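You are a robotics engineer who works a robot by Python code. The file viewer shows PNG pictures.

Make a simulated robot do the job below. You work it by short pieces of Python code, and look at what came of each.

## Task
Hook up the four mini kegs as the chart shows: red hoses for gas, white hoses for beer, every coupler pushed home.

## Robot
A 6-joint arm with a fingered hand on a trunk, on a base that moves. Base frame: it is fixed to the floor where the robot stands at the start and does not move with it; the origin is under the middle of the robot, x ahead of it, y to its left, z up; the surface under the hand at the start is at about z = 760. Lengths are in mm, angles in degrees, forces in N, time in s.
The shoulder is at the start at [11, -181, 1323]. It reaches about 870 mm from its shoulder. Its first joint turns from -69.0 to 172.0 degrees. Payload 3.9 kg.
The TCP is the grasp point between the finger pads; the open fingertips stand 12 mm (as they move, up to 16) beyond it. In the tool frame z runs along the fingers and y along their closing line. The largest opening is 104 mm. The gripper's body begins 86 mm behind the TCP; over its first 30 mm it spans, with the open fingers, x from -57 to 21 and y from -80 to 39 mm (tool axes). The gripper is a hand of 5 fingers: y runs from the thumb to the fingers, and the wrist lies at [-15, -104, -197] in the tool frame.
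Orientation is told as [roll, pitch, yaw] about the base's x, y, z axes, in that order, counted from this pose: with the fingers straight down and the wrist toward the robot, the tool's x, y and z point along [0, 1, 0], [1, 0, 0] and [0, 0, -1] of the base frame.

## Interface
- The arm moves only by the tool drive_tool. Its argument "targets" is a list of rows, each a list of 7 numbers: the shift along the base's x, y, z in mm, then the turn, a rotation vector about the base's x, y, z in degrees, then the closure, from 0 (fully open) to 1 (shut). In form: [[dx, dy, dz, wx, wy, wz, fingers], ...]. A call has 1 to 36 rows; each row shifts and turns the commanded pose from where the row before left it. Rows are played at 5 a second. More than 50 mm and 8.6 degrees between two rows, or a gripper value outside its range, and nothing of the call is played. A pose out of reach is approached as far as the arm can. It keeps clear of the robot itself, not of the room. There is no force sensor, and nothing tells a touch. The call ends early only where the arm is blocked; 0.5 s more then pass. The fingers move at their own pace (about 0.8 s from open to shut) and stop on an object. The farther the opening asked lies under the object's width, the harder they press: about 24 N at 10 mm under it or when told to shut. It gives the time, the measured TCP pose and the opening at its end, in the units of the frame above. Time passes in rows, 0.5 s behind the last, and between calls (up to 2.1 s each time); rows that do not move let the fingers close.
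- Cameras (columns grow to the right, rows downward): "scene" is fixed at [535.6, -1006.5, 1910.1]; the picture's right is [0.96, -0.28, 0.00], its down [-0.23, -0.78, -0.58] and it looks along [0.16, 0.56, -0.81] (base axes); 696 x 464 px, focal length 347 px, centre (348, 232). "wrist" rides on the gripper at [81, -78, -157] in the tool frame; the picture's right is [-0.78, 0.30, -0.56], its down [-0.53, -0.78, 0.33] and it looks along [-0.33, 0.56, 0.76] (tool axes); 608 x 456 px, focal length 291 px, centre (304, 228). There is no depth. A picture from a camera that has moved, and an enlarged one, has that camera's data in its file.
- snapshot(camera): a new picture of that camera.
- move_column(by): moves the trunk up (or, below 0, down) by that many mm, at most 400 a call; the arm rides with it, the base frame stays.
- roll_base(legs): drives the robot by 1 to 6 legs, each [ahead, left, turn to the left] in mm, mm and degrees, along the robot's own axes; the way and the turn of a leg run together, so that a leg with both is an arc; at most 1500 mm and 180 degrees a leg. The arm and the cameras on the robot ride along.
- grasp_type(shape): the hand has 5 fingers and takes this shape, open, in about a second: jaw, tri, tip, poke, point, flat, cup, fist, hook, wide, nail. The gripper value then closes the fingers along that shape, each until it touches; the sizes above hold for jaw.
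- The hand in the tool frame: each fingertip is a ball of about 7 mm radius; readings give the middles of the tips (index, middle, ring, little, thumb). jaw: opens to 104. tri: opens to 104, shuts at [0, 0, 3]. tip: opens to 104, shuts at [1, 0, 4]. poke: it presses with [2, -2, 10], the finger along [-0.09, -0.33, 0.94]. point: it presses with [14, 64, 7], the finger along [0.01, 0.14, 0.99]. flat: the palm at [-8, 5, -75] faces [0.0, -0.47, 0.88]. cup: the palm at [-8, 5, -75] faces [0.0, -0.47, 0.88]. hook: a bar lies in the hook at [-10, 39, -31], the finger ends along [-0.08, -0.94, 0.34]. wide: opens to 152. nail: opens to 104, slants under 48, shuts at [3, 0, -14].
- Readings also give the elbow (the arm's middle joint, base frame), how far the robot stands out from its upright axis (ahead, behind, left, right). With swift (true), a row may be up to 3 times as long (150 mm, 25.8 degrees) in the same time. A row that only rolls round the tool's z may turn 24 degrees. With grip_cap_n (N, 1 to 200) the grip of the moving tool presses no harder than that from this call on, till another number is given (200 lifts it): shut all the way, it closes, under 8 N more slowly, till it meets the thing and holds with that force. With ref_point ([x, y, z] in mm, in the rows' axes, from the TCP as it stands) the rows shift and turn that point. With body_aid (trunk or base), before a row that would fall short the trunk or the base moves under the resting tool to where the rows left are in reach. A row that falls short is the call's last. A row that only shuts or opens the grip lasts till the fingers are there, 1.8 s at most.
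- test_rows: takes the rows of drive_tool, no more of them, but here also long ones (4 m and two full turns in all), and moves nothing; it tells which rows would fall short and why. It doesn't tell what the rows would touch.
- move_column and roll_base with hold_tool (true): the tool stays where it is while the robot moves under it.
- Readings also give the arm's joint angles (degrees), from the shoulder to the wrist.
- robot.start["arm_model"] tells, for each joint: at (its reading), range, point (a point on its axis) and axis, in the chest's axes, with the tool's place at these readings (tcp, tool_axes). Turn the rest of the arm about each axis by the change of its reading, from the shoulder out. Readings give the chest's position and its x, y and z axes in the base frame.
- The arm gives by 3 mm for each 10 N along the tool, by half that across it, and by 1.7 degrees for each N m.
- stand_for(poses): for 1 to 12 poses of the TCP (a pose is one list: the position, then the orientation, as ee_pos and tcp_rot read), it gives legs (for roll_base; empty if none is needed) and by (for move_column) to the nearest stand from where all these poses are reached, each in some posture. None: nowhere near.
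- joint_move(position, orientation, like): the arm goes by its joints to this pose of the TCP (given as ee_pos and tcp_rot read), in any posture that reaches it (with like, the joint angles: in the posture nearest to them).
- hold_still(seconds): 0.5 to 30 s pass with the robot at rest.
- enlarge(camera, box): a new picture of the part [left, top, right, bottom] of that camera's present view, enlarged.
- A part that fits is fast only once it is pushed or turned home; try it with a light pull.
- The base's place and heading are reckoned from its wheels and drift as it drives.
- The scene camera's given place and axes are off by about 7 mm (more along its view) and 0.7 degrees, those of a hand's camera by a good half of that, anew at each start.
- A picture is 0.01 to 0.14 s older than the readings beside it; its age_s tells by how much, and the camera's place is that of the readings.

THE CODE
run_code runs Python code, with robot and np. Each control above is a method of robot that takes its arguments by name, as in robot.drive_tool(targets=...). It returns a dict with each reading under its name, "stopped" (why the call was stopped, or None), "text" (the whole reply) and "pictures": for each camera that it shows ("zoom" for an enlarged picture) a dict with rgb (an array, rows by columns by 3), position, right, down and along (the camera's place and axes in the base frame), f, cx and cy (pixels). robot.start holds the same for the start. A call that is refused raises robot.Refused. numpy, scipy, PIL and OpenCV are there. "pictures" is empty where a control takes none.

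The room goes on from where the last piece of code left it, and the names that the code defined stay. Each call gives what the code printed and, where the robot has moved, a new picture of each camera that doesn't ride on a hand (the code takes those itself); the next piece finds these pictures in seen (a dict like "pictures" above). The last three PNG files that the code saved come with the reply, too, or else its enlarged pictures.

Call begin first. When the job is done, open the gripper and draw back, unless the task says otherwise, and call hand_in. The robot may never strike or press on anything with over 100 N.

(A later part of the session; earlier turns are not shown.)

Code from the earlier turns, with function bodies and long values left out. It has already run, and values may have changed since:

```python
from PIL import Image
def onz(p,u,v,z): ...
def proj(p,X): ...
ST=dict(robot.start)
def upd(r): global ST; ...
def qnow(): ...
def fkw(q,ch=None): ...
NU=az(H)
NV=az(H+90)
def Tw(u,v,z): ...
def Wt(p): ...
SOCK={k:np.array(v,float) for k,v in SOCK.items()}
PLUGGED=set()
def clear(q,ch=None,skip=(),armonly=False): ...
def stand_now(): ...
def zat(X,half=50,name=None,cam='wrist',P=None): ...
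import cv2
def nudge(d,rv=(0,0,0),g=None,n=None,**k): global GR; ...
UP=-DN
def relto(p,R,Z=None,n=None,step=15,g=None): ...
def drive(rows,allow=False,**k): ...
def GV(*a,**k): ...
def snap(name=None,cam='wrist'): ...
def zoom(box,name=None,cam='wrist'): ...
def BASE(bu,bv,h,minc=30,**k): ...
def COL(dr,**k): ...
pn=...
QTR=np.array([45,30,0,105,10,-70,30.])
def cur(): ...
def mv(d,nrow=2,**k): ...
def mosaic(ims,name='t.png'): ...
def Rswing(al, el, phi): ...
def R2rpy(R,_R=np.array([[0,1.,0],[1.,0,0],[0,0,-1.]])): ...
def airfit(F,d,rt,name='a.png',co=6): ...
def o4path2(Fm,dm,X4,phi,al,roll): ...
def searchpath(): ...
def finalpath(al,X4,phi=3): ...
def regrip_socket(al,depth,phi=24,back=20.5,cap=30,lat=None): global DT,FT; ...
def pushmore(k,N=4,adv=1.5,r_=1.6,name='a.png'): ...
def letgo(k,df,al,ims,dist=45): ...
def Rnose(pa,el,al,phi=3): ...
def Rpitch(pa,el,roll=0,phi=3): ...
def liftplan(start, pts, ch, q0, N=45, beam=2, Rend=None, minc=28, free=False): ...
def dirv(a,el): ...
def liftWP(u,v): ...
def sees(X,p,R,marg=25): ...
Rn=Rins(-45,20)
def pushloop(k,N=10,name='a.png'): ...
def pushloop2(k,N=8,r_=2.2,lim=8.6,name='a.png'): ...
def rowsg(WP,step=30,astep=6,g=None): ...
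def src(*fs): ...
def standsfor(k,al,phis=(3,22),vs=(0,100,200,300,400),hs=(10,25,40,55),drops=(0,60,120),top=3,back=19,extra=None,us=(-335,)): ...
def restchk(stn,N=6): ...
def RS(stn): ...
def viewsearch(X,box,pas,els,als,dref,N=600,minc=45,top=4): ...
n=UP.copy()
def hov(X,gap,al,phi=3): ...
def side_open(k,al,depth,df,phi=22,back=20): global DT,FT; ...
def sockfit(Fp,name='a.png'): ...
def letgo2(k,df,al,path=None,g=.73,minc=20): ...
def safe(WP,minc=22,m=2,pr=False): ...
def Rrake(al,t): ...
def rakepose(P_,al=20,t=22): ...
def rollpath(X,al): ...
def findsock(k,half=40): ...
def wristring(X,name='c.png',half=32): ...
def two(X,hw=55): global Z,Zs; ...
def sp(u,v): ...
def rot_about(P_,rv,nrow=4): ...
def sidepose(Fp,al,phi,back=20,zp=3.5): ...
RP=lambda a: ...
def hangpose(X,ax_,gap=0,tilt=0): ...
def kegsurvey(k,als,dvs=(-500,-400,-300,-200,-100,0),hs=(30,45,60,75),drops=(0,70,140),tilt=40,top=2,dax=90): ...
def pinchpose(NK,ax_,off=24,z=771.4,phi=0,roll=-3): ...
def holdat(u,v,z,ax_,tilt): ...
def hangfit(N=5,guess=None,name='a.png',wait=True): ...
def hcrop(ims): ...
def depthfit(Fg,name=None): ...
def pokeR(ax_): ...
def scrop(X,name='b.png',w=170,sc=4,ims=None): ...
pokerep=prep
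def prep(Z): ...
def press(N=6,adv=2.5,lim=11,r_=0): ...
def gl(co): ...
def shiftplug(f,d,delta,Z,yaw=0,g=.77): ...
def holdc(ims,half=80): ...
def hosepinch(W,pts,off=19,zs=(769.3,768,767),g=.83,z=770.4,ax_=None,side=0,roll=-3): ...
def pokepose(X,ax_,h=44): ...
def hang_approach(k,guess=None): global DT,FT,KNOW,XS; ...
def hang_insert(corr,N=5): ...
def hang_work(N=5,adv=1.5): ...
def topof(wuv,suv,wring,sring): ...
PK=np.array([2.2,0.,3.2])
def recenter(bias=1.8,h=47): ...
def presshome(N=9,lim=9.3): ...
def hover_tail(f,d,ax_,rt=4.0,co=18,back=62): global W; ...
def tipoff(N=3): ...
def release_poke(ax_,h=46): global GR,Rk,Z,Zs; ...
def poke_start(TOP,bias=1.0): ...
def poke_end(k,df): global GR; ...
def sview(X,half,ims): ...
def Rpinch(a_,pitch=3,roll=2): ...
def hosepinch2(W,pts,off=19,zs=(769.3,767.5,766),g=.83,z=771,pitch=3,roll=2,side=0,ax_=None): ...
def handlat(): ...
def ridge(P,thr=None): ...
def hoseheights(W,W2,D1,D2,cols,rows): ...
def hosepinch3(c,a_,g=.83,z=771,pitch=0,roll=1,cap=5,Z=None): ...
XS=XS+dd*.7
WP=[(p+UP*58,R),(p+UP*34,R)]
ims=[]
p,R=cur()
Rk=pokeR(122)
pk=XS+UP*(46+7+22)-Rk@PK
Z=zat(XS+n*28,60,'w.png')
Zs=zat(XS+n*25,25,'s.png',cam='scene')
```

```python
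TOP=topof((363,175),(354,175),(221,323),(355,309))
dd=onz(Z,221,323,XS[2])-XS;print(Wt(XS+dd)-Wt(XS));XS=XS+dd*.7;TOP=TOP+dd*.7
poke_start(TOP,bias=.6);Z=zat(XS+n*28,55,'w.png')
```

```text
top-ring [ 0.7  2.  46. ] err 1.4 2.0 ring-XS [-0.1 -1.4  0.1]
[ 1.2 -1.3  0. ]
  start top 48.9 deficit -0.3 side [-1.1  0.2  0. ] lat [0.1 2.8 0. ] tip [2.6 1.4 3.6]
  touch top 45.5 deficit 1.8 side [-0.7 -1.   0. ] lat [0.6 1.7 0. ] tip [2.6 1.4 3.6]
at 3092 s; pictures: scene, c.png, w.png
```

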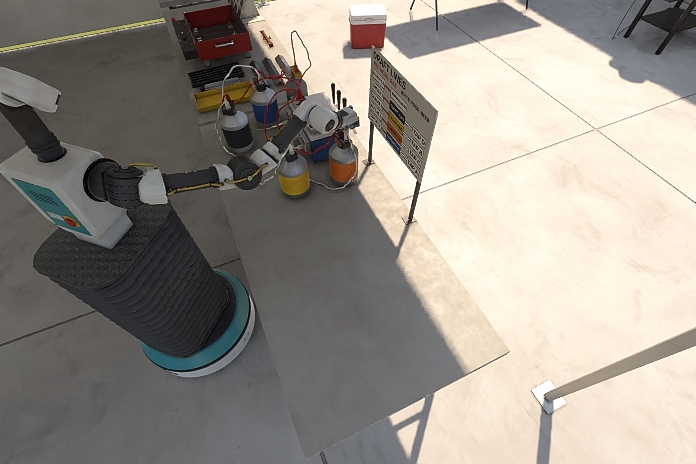

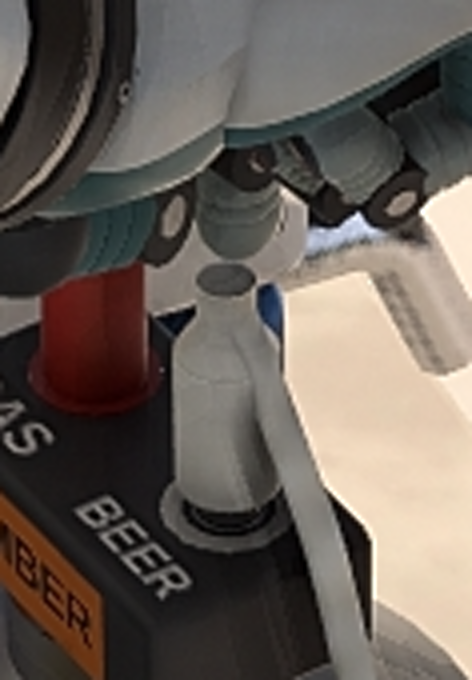

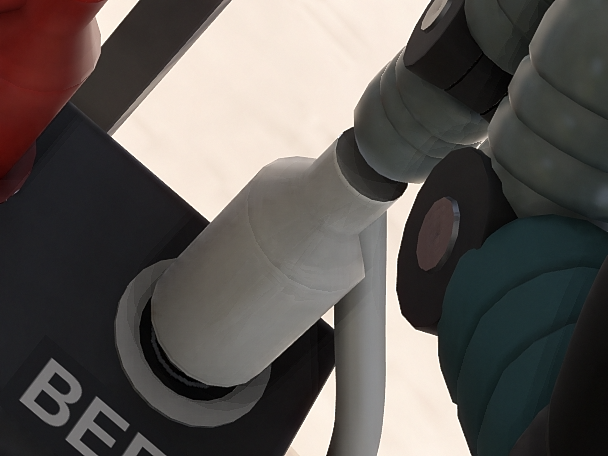

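```python
scrop(XS+n*35,'b.png',w=150);mv(n*3.5,2);mv(-NU*1.4-NV*.3,2);mv(-n*3.5,3);pokerep('touch');scrop(XS+n*35,'c.png',w=150);Z=zat(XS+n*28,55,'w.png')
```

```text
touch top 45.8 deficit 1.8 side [-0.4 -1.2  0. ] lat [-2.   0.6  0. ] tip [3.3 0.1 2.9]
at 3095 s; pictures: scene, b.png, c.png, w.png
```

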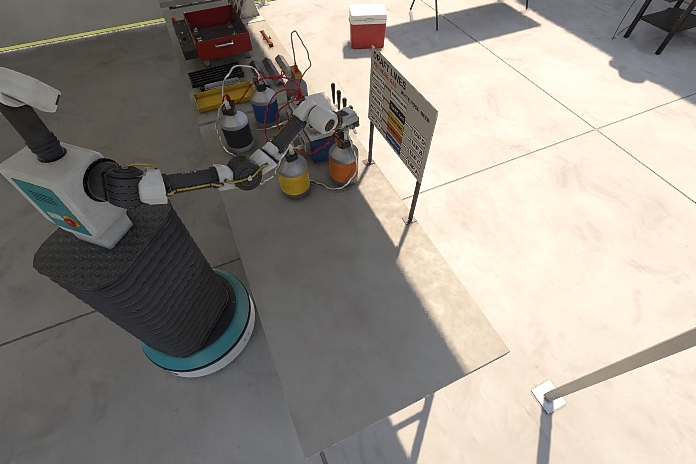

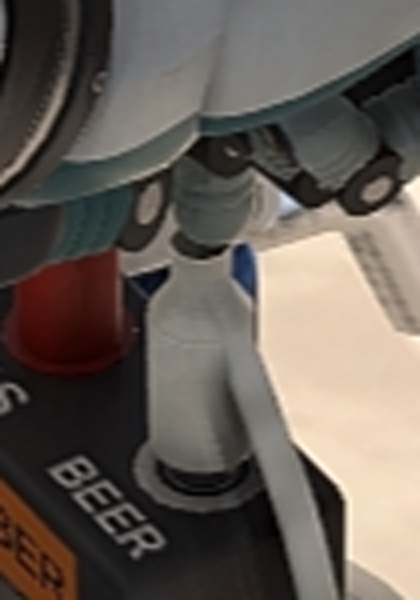

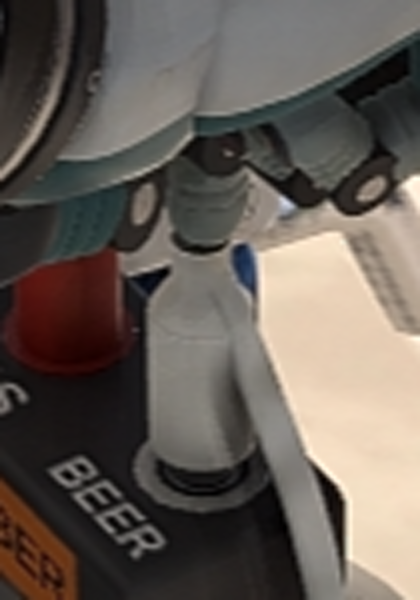

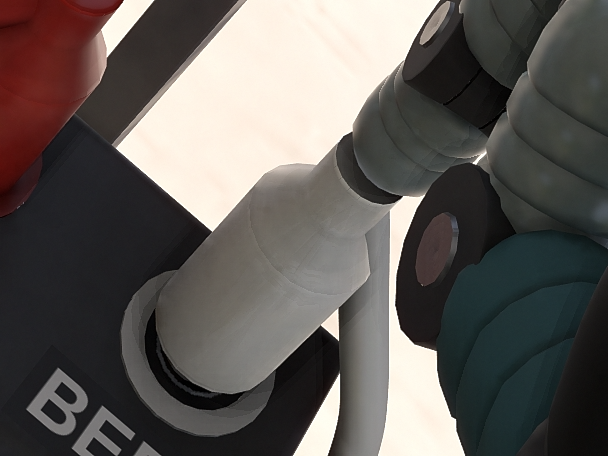

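```python
XS=XS-NU*1.2+NV*.3
h,df=presshome()
```

```text
now top 45.7 deficit 1.8 side [-0.4 -1.2  0. ] lat [-0.8  0.4  0. ] tip [3.3 0.1 2.9]
   top 45.4 deficit 2.5 side [-0.4 -0.2  0. ] lat [0.1 0.8 0. ] tip [2.3 0.7 2.1]
   top 42.9 deficit 3.1 side [-1.5 -0.6  0. ] lat [-0.8  1.   0. ] tip [2.6 0.8 3.3]
   top 41.8 deficit 3.9 side [-0.7 -0.8  0. ] lat [1.9 1.4 0. ] tip [1.8 2.6 3.8]
   top 42.2 deficit 5.8 side [-1.2 -1.2  0. ] lat [-0.8 -1.3  0. ] tip [1.4 0.9 2.6]
   top 40.2 deficit 6.2 side [-0.7 -1.   0. ] lat [1.6 0.6 0. ] tip [1.5 3.1 3.9]
   top 38.1 deficit 6.1 side [-1.5 -1.2  0. ] lat [0.7 0.5 0. ] tip [1.5 3.1 3.9]
   top 37.4 deficit 7.5 side [-1.5 -1.3  0. ] lat [0.7 0.3 0. ] tip [1.5 3.1 3.9]
   top 37.2 deficit 9.3 side [-1.3 -1.8  0. ] lat [ 0.9 -0.2  0. ] tip [1.5 3.1 3.9]
at 3110 s; pictures: scene, a.png, b.png
```

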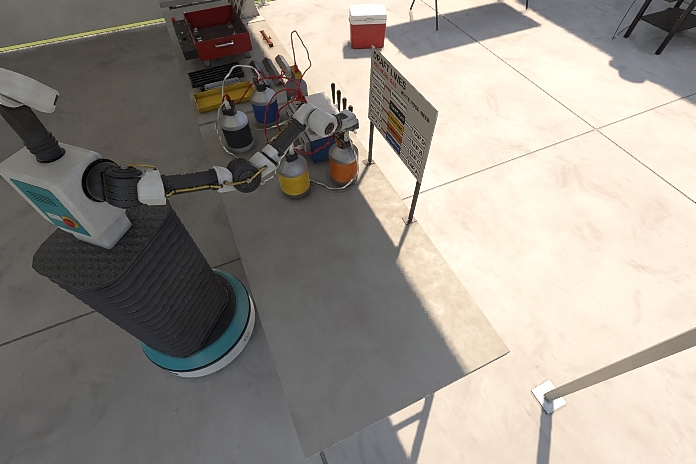

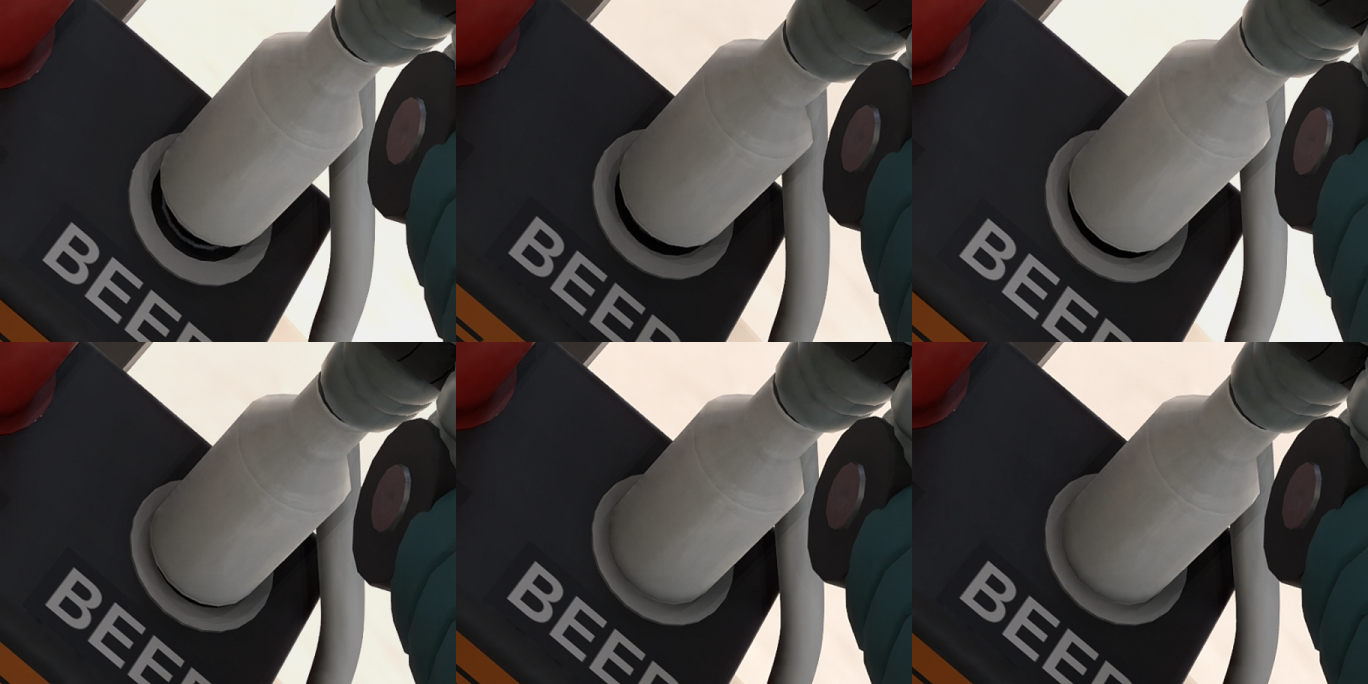

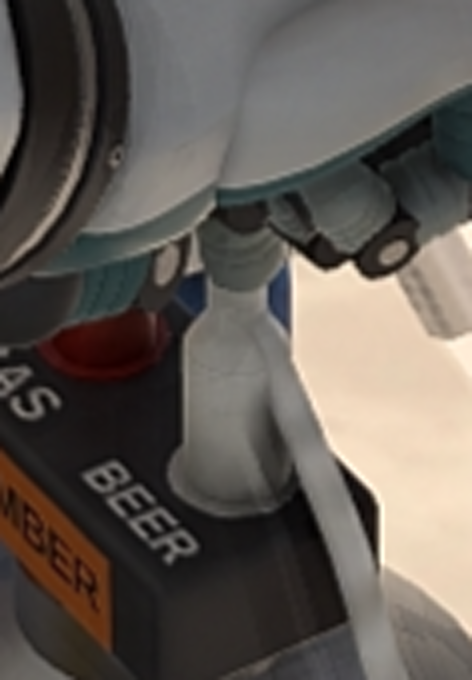

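```python
poke_end('aB',df);print(len(PLUGGED),sorted(PLUGGED))
Z=zat((SOCK['aB']+SOCK['aG'])/2+UP*15,70,'w.png')
WP=[holdat(470,-110,1150,120,28)];safe(WP);drive(rowsg(WP,step=25));print(clear(qnow()))
Z=snap('a.png')
```

```text
18 ['A', 'B', 'C', 'D', 'IN', 'aB', 'aG', 'bot', 'lB', 'lG', 'o1', 'o2', 'o3', 'o4', 'pB', 'pG', 'sB', 'sG']
Traceback (most recent call last):
  File "code665", line 3, in <module>
    WP=[holdat(470,-110,1150,120,28)];safe(WP);drive(rowsg(WP,step=25));print(clear(qnow()))
                                      ~~~~^^^^
  File "code472", line 7, in safe
    if q is None: raise Halt('no ik on path')
                  ^^^^^^^^^^^^^^^^^^^^^^^^^^^
Halt: no ik on path
at 3115 s; pictures: scene, b.png, w.png
```

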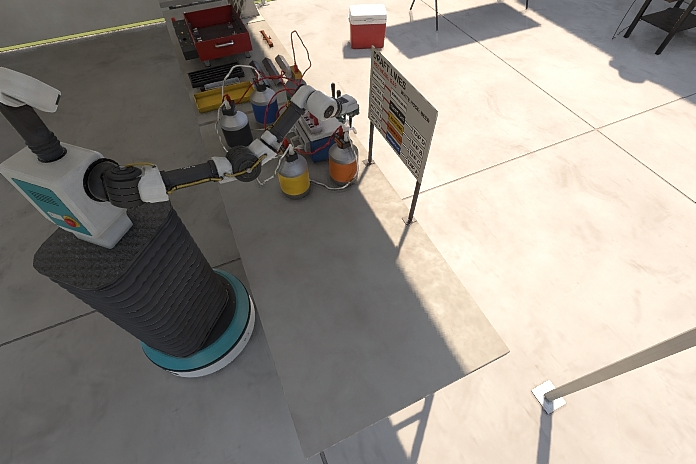

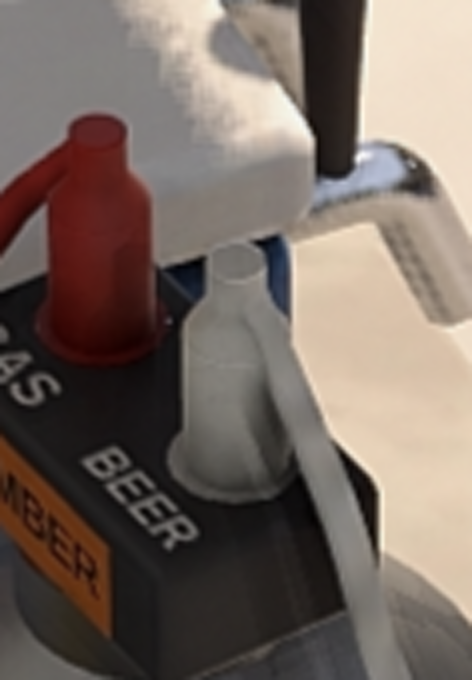

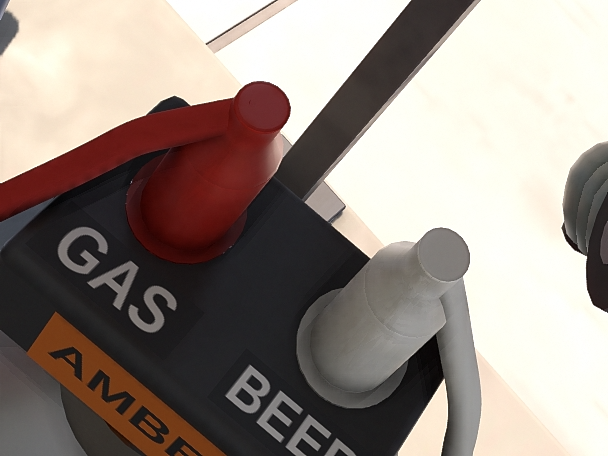

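```python
p,R=cur();WP=[(p+UP*70-NU*20,R)];safe(WP);drive(rowsg(WP,step=25))
BASE(-620,-100,52,minc=50);print(stand_now(),Wt(cur()[0]),clear(qnow()))
Z=snap('a.png');Zs=zoom([205,20,385,210],'s.png','scene')
```

```text
path: arm (165, 'pllB', 9) hand (76, 'sign', 16) score 26
stand (-628, -93, 52.0, 120.0) None
(-628, -93, 52.0, 120.0) [ 242.6   35.5 1164.7] (189, 'pllB', 9)
at 3119 s; pictures: scene, a.png, s.png
```

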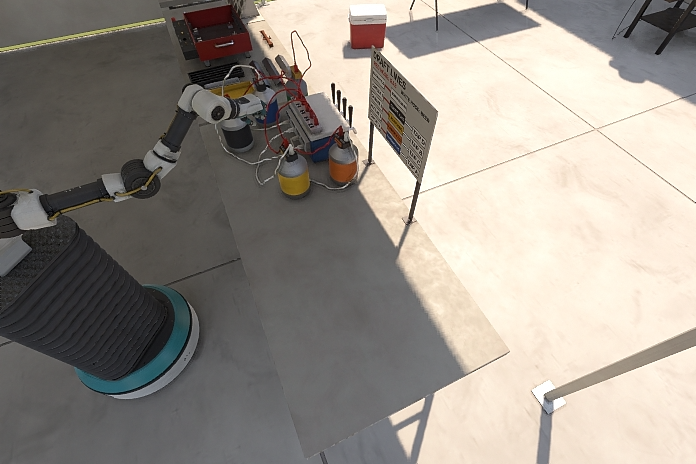

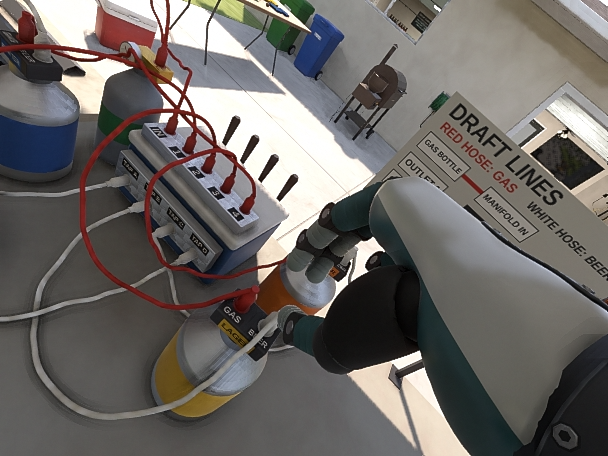

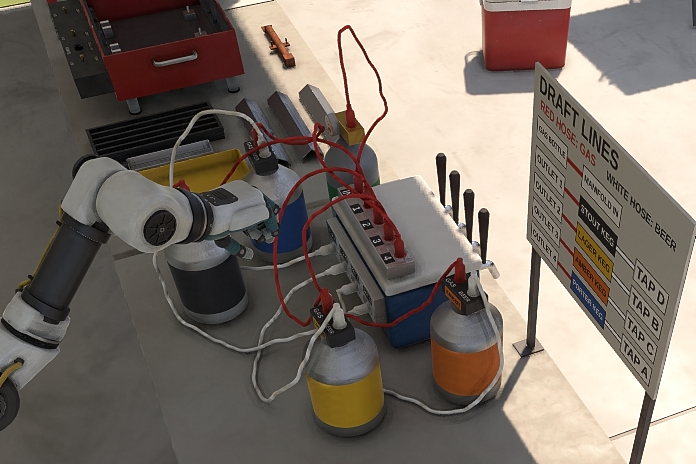

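```python
def big(box,cam,size=(912,684)):
    P=zoom(box,None,cam);im=np.asarray(P['rgb']).astype(np.float32);im=np.clip(im*min(2.0,245/np.percentile(im,97)),0,255).astype(np.uint8);return cv2.resize(im,size,interpolation=cv2.INTER_CUBIC)
Image.fromarray(big([90,160,230,275],'wrist')).save('a.png')
Image.fromarray(big([110,95,280,235],'wrist')).save('b.png')
Image.fromarray(big([355,45,450,185],'scene',(1044,696))).save('c.png')
```

```text
at 3119 s; pictures: a.png, b.png, c.png
```

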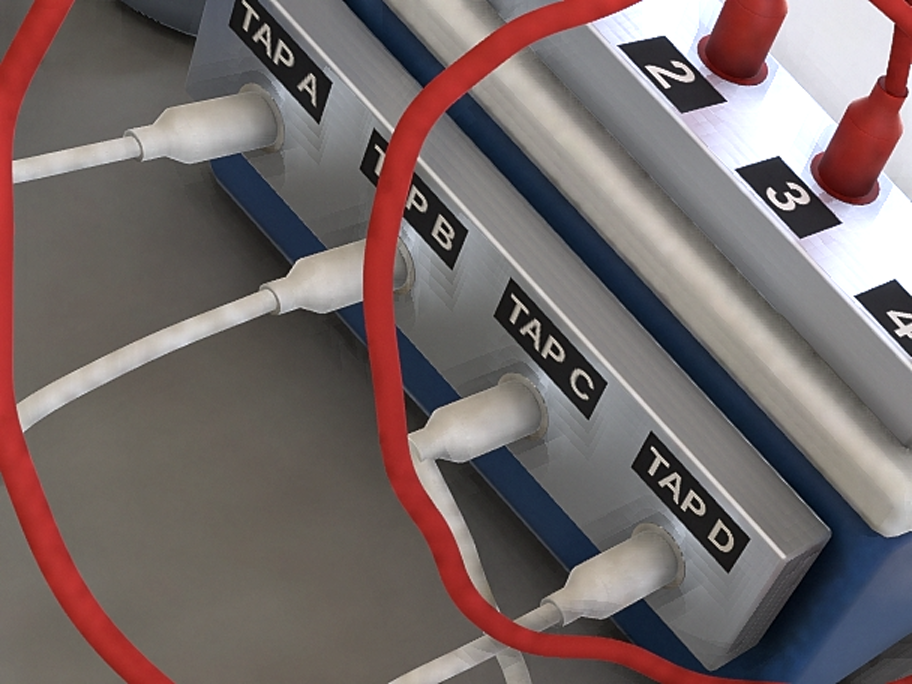

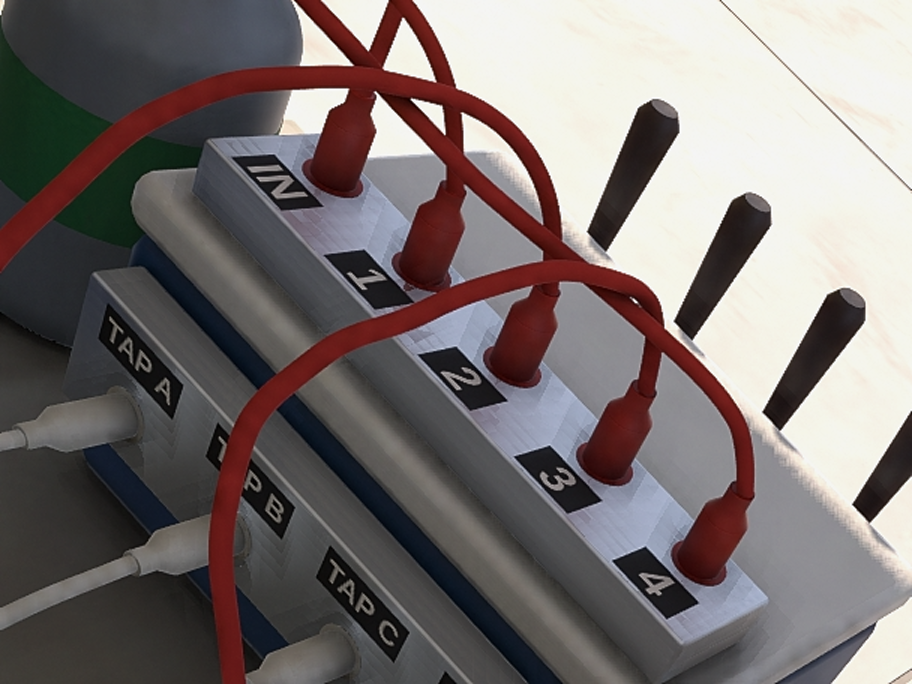

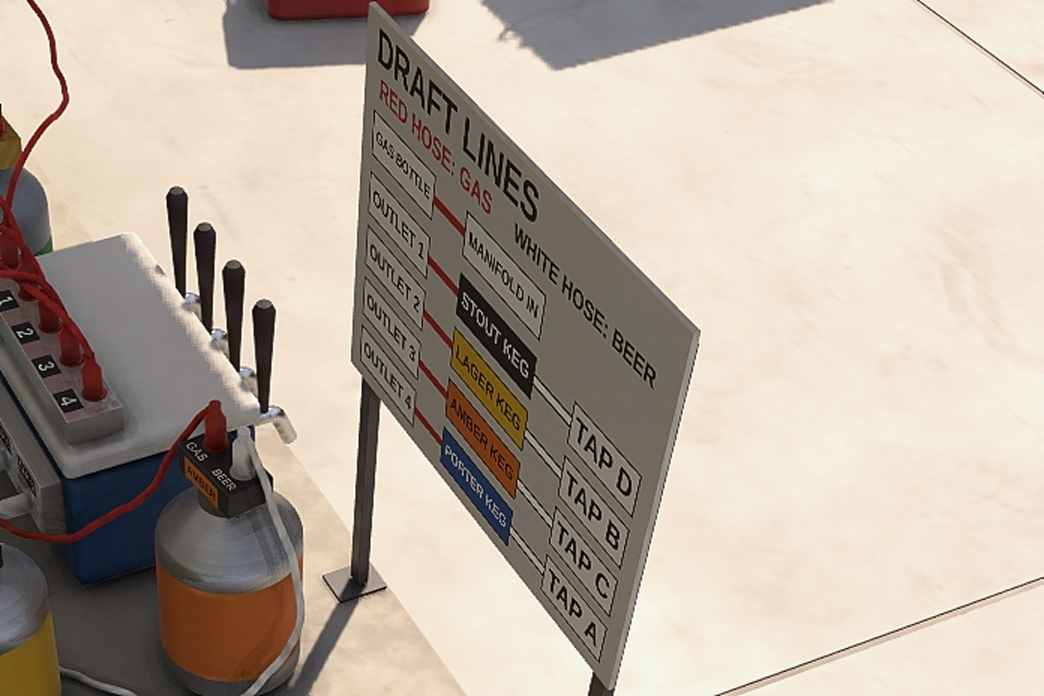

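```python
p,R=cur();Rn=Rrake(35,15);pn=Tw(330,120,1170);WP=[(pn,Rn)];safe(WP);drive(rowsg(WP,step=25));nudge([0,0,0],n=2);print(clear(qnow()))
Z=snap('w.png');print({k:proj(Z,SOCK[k]).round() for k in 'ABCD'})
```

```text
Traceback (most recent call last):
  File "code668", line 1, in <module>
    p,R=cur();Rn=Rrake(35,15);pn=Tw(330,120,1170);WP=[(pn,Rn)];safe(WP);drive(rowsg(WP,step=25));nudge([0,0,0],n=2);print(clear(qnow()))
                                                               ~~~~^^^^
  File "code472", line 7, in safe
    if q is None: raise Halt('no ik on path')
                  ^^^^^^^^^^^^^^^^^^^^^^^^^^^
Halt: no ik on path
at 3119 s; pictures: none, as the robot has not moved
```

```python
BASE(-570,20,52,minc=50);print(stand_now(),Wt(cur()[0]),clear(qnow()))
Z=snap('w.png');print({k:proj(Z,SOCK[k]).round() for k in 'ABCD'})
```

```text
stand (-577, 16, 52.1, 120.0) None
(-577, 16, 52.1, 120.0) [ 298.9  149.5 1164.9] (167, 'pllG', 8)
{'A': array([149., 223.]), 'B': array([169., 250.]), 'C': array([191., 279.]), 'D': array([213., 308.])}
at 3121 s; pictures: scene, w.png
```

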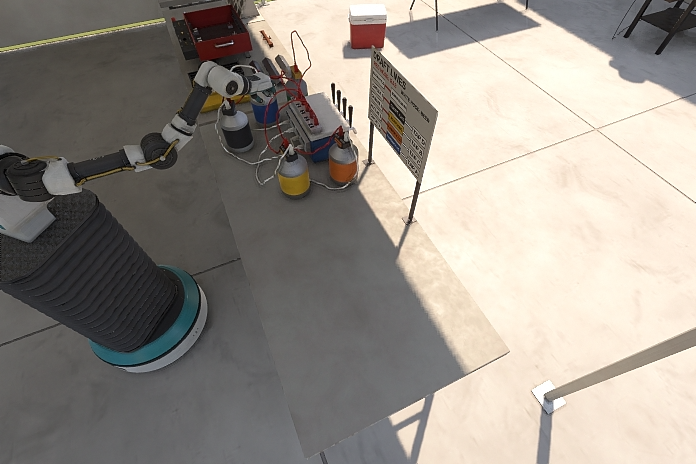

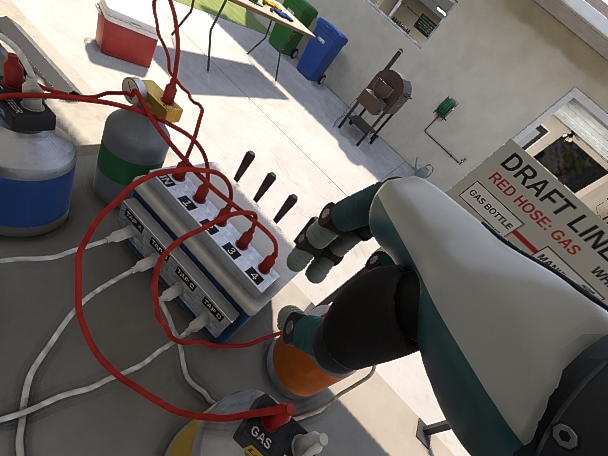

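```python
def crops(cs,cam,half=25,name='a.png',sz=(456,342)):
    ims=[]
    for u,v in cs:
        hh=half*(.75 if cam=='wrist' else 2/3)
        ims.append(big([int(max(0,u-half)),int(max(0,v-hh)),int(max(0,u-half)+2*half),int(max(0,v-hh)+2*hh)],cam,sz))
    mosaic(ims,name)
crops([(124,233),(148,262),(174,291),(200,322),(168,93),(24,88)],'wrist',25,'a.png')
crops([(182,172),(202,193),(222,216),(244,240),(267,264),(292,428)],'wrist',28,'b.png')
```

```text
at 3121 s; pictures: a.png, b.png
```

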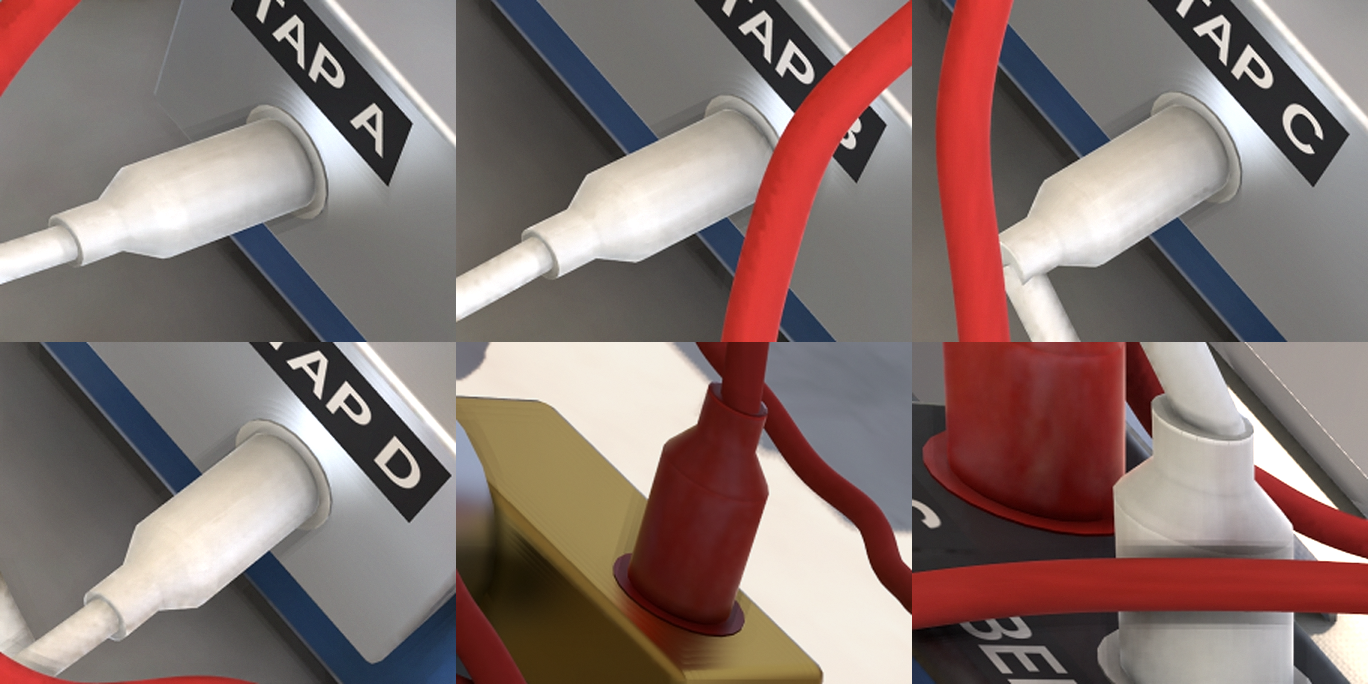

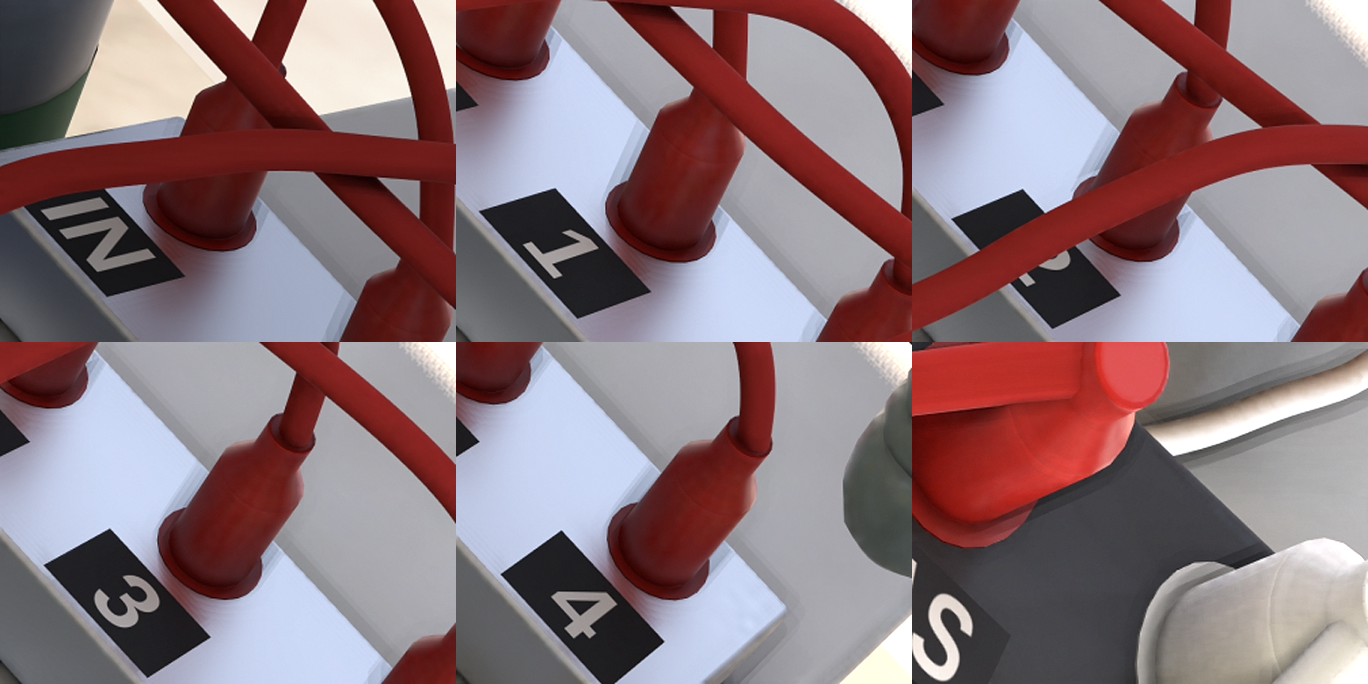

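```python
COL(0);GV(*fkw(QTR),q1=QTR);BASE(-700,-100,52,minc=50);GR=0.;upd(robot.grasp_type(shape='jaw'));nudge([0,0,0],g=0.,n=3,grip_cap_n=200);upd(robot.hold_still(seconds=3))
print(stand_now(),Wt(cur()[0]),clear(qnow()),ST['finger_gap'])
s0=np.asarray(robot.start['pictures']['scene']['rgb']);s1=np.asarray(robot.snapshot(camera='scene')['pictures']['scene']['rgb'])
cr=lambda s:cv2.resize(s[0:240,160:450].astype(np.uint8),None,fx=2.35,fy=2.35,interpolation=cv2.INTER_CUBIC)
Image.fromarray(np.hstack([cr(s0),cr(s1)])).save('a.png')
crops([(227,105),(258,82),(291,153),(343,141),(294,70),(303,108)],'scene',16,'b.png',sz=(456,304))
Image.fromarray(big([205,25,375,205],'scene',(1200,800))).save('c.png')
```

```text
stand (-577, 16, 52.1, 0.0) None
t 3125.3 pos [392.7, 305.9, 1336.7] rot [18.1, -42.6, 30.1] gap 22.0 q [45.7, 29.0, 0.0, 105.3, 9.1, -71.0, 29.3] base [-275.4, -23.0, 60.1] stop None
stand (-705, -104, 52.1, -1.0) None
(-705, -104, 52.1, -1.0) [   6.5  131.3 1338.2] (434, 'table', 35) 102.1
at 3132 s; pictures: scene, a.png, b.png, c.png
```

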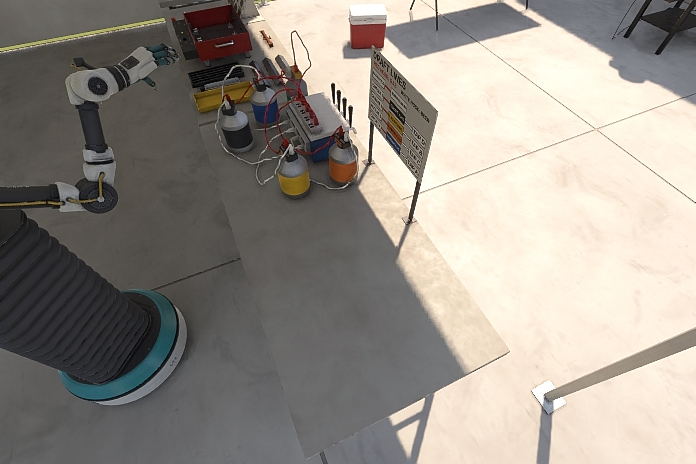

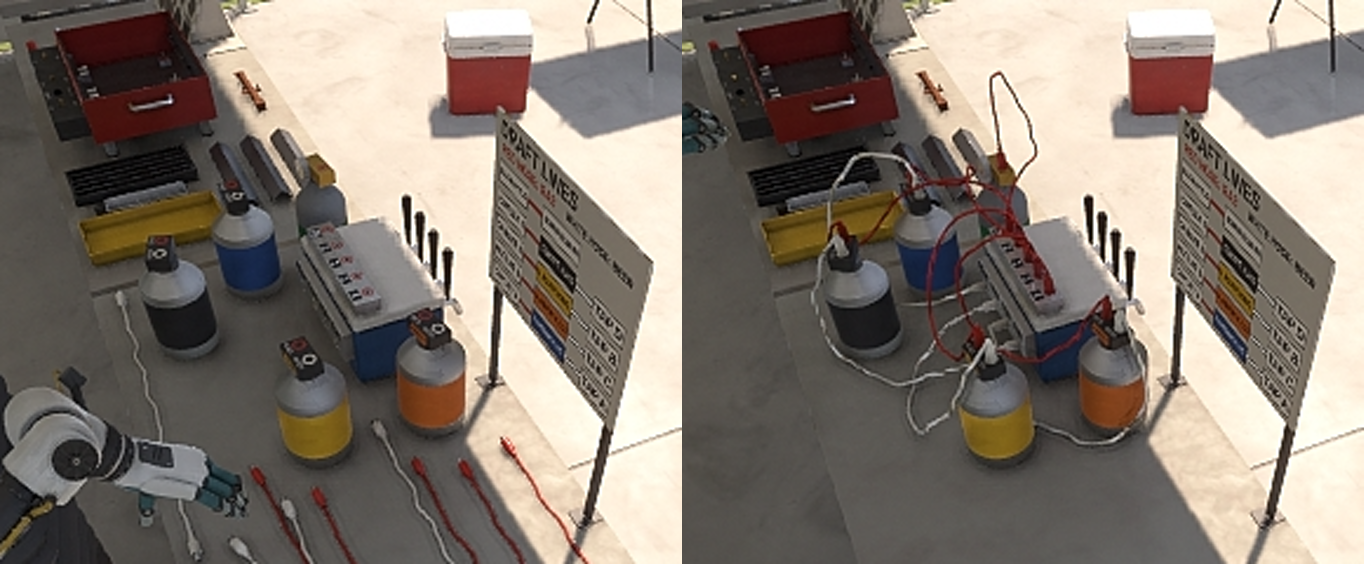

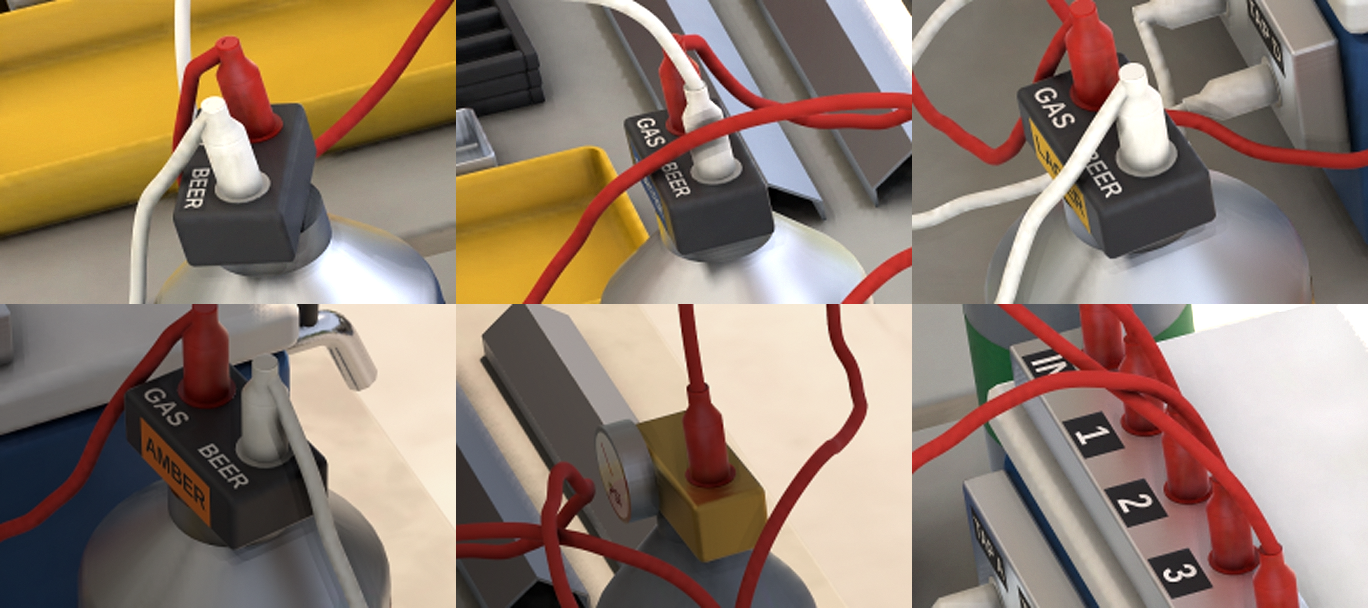

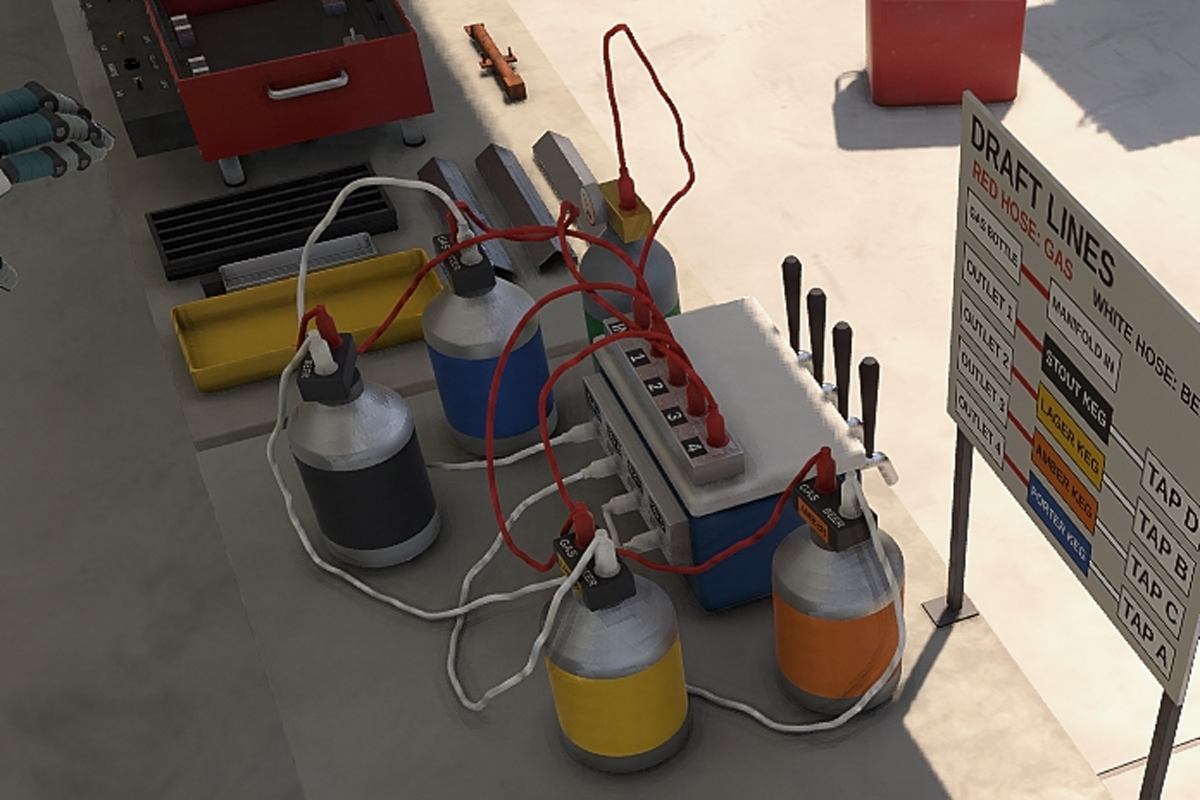

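Request:
hand_in()

```text
Handed in.
```

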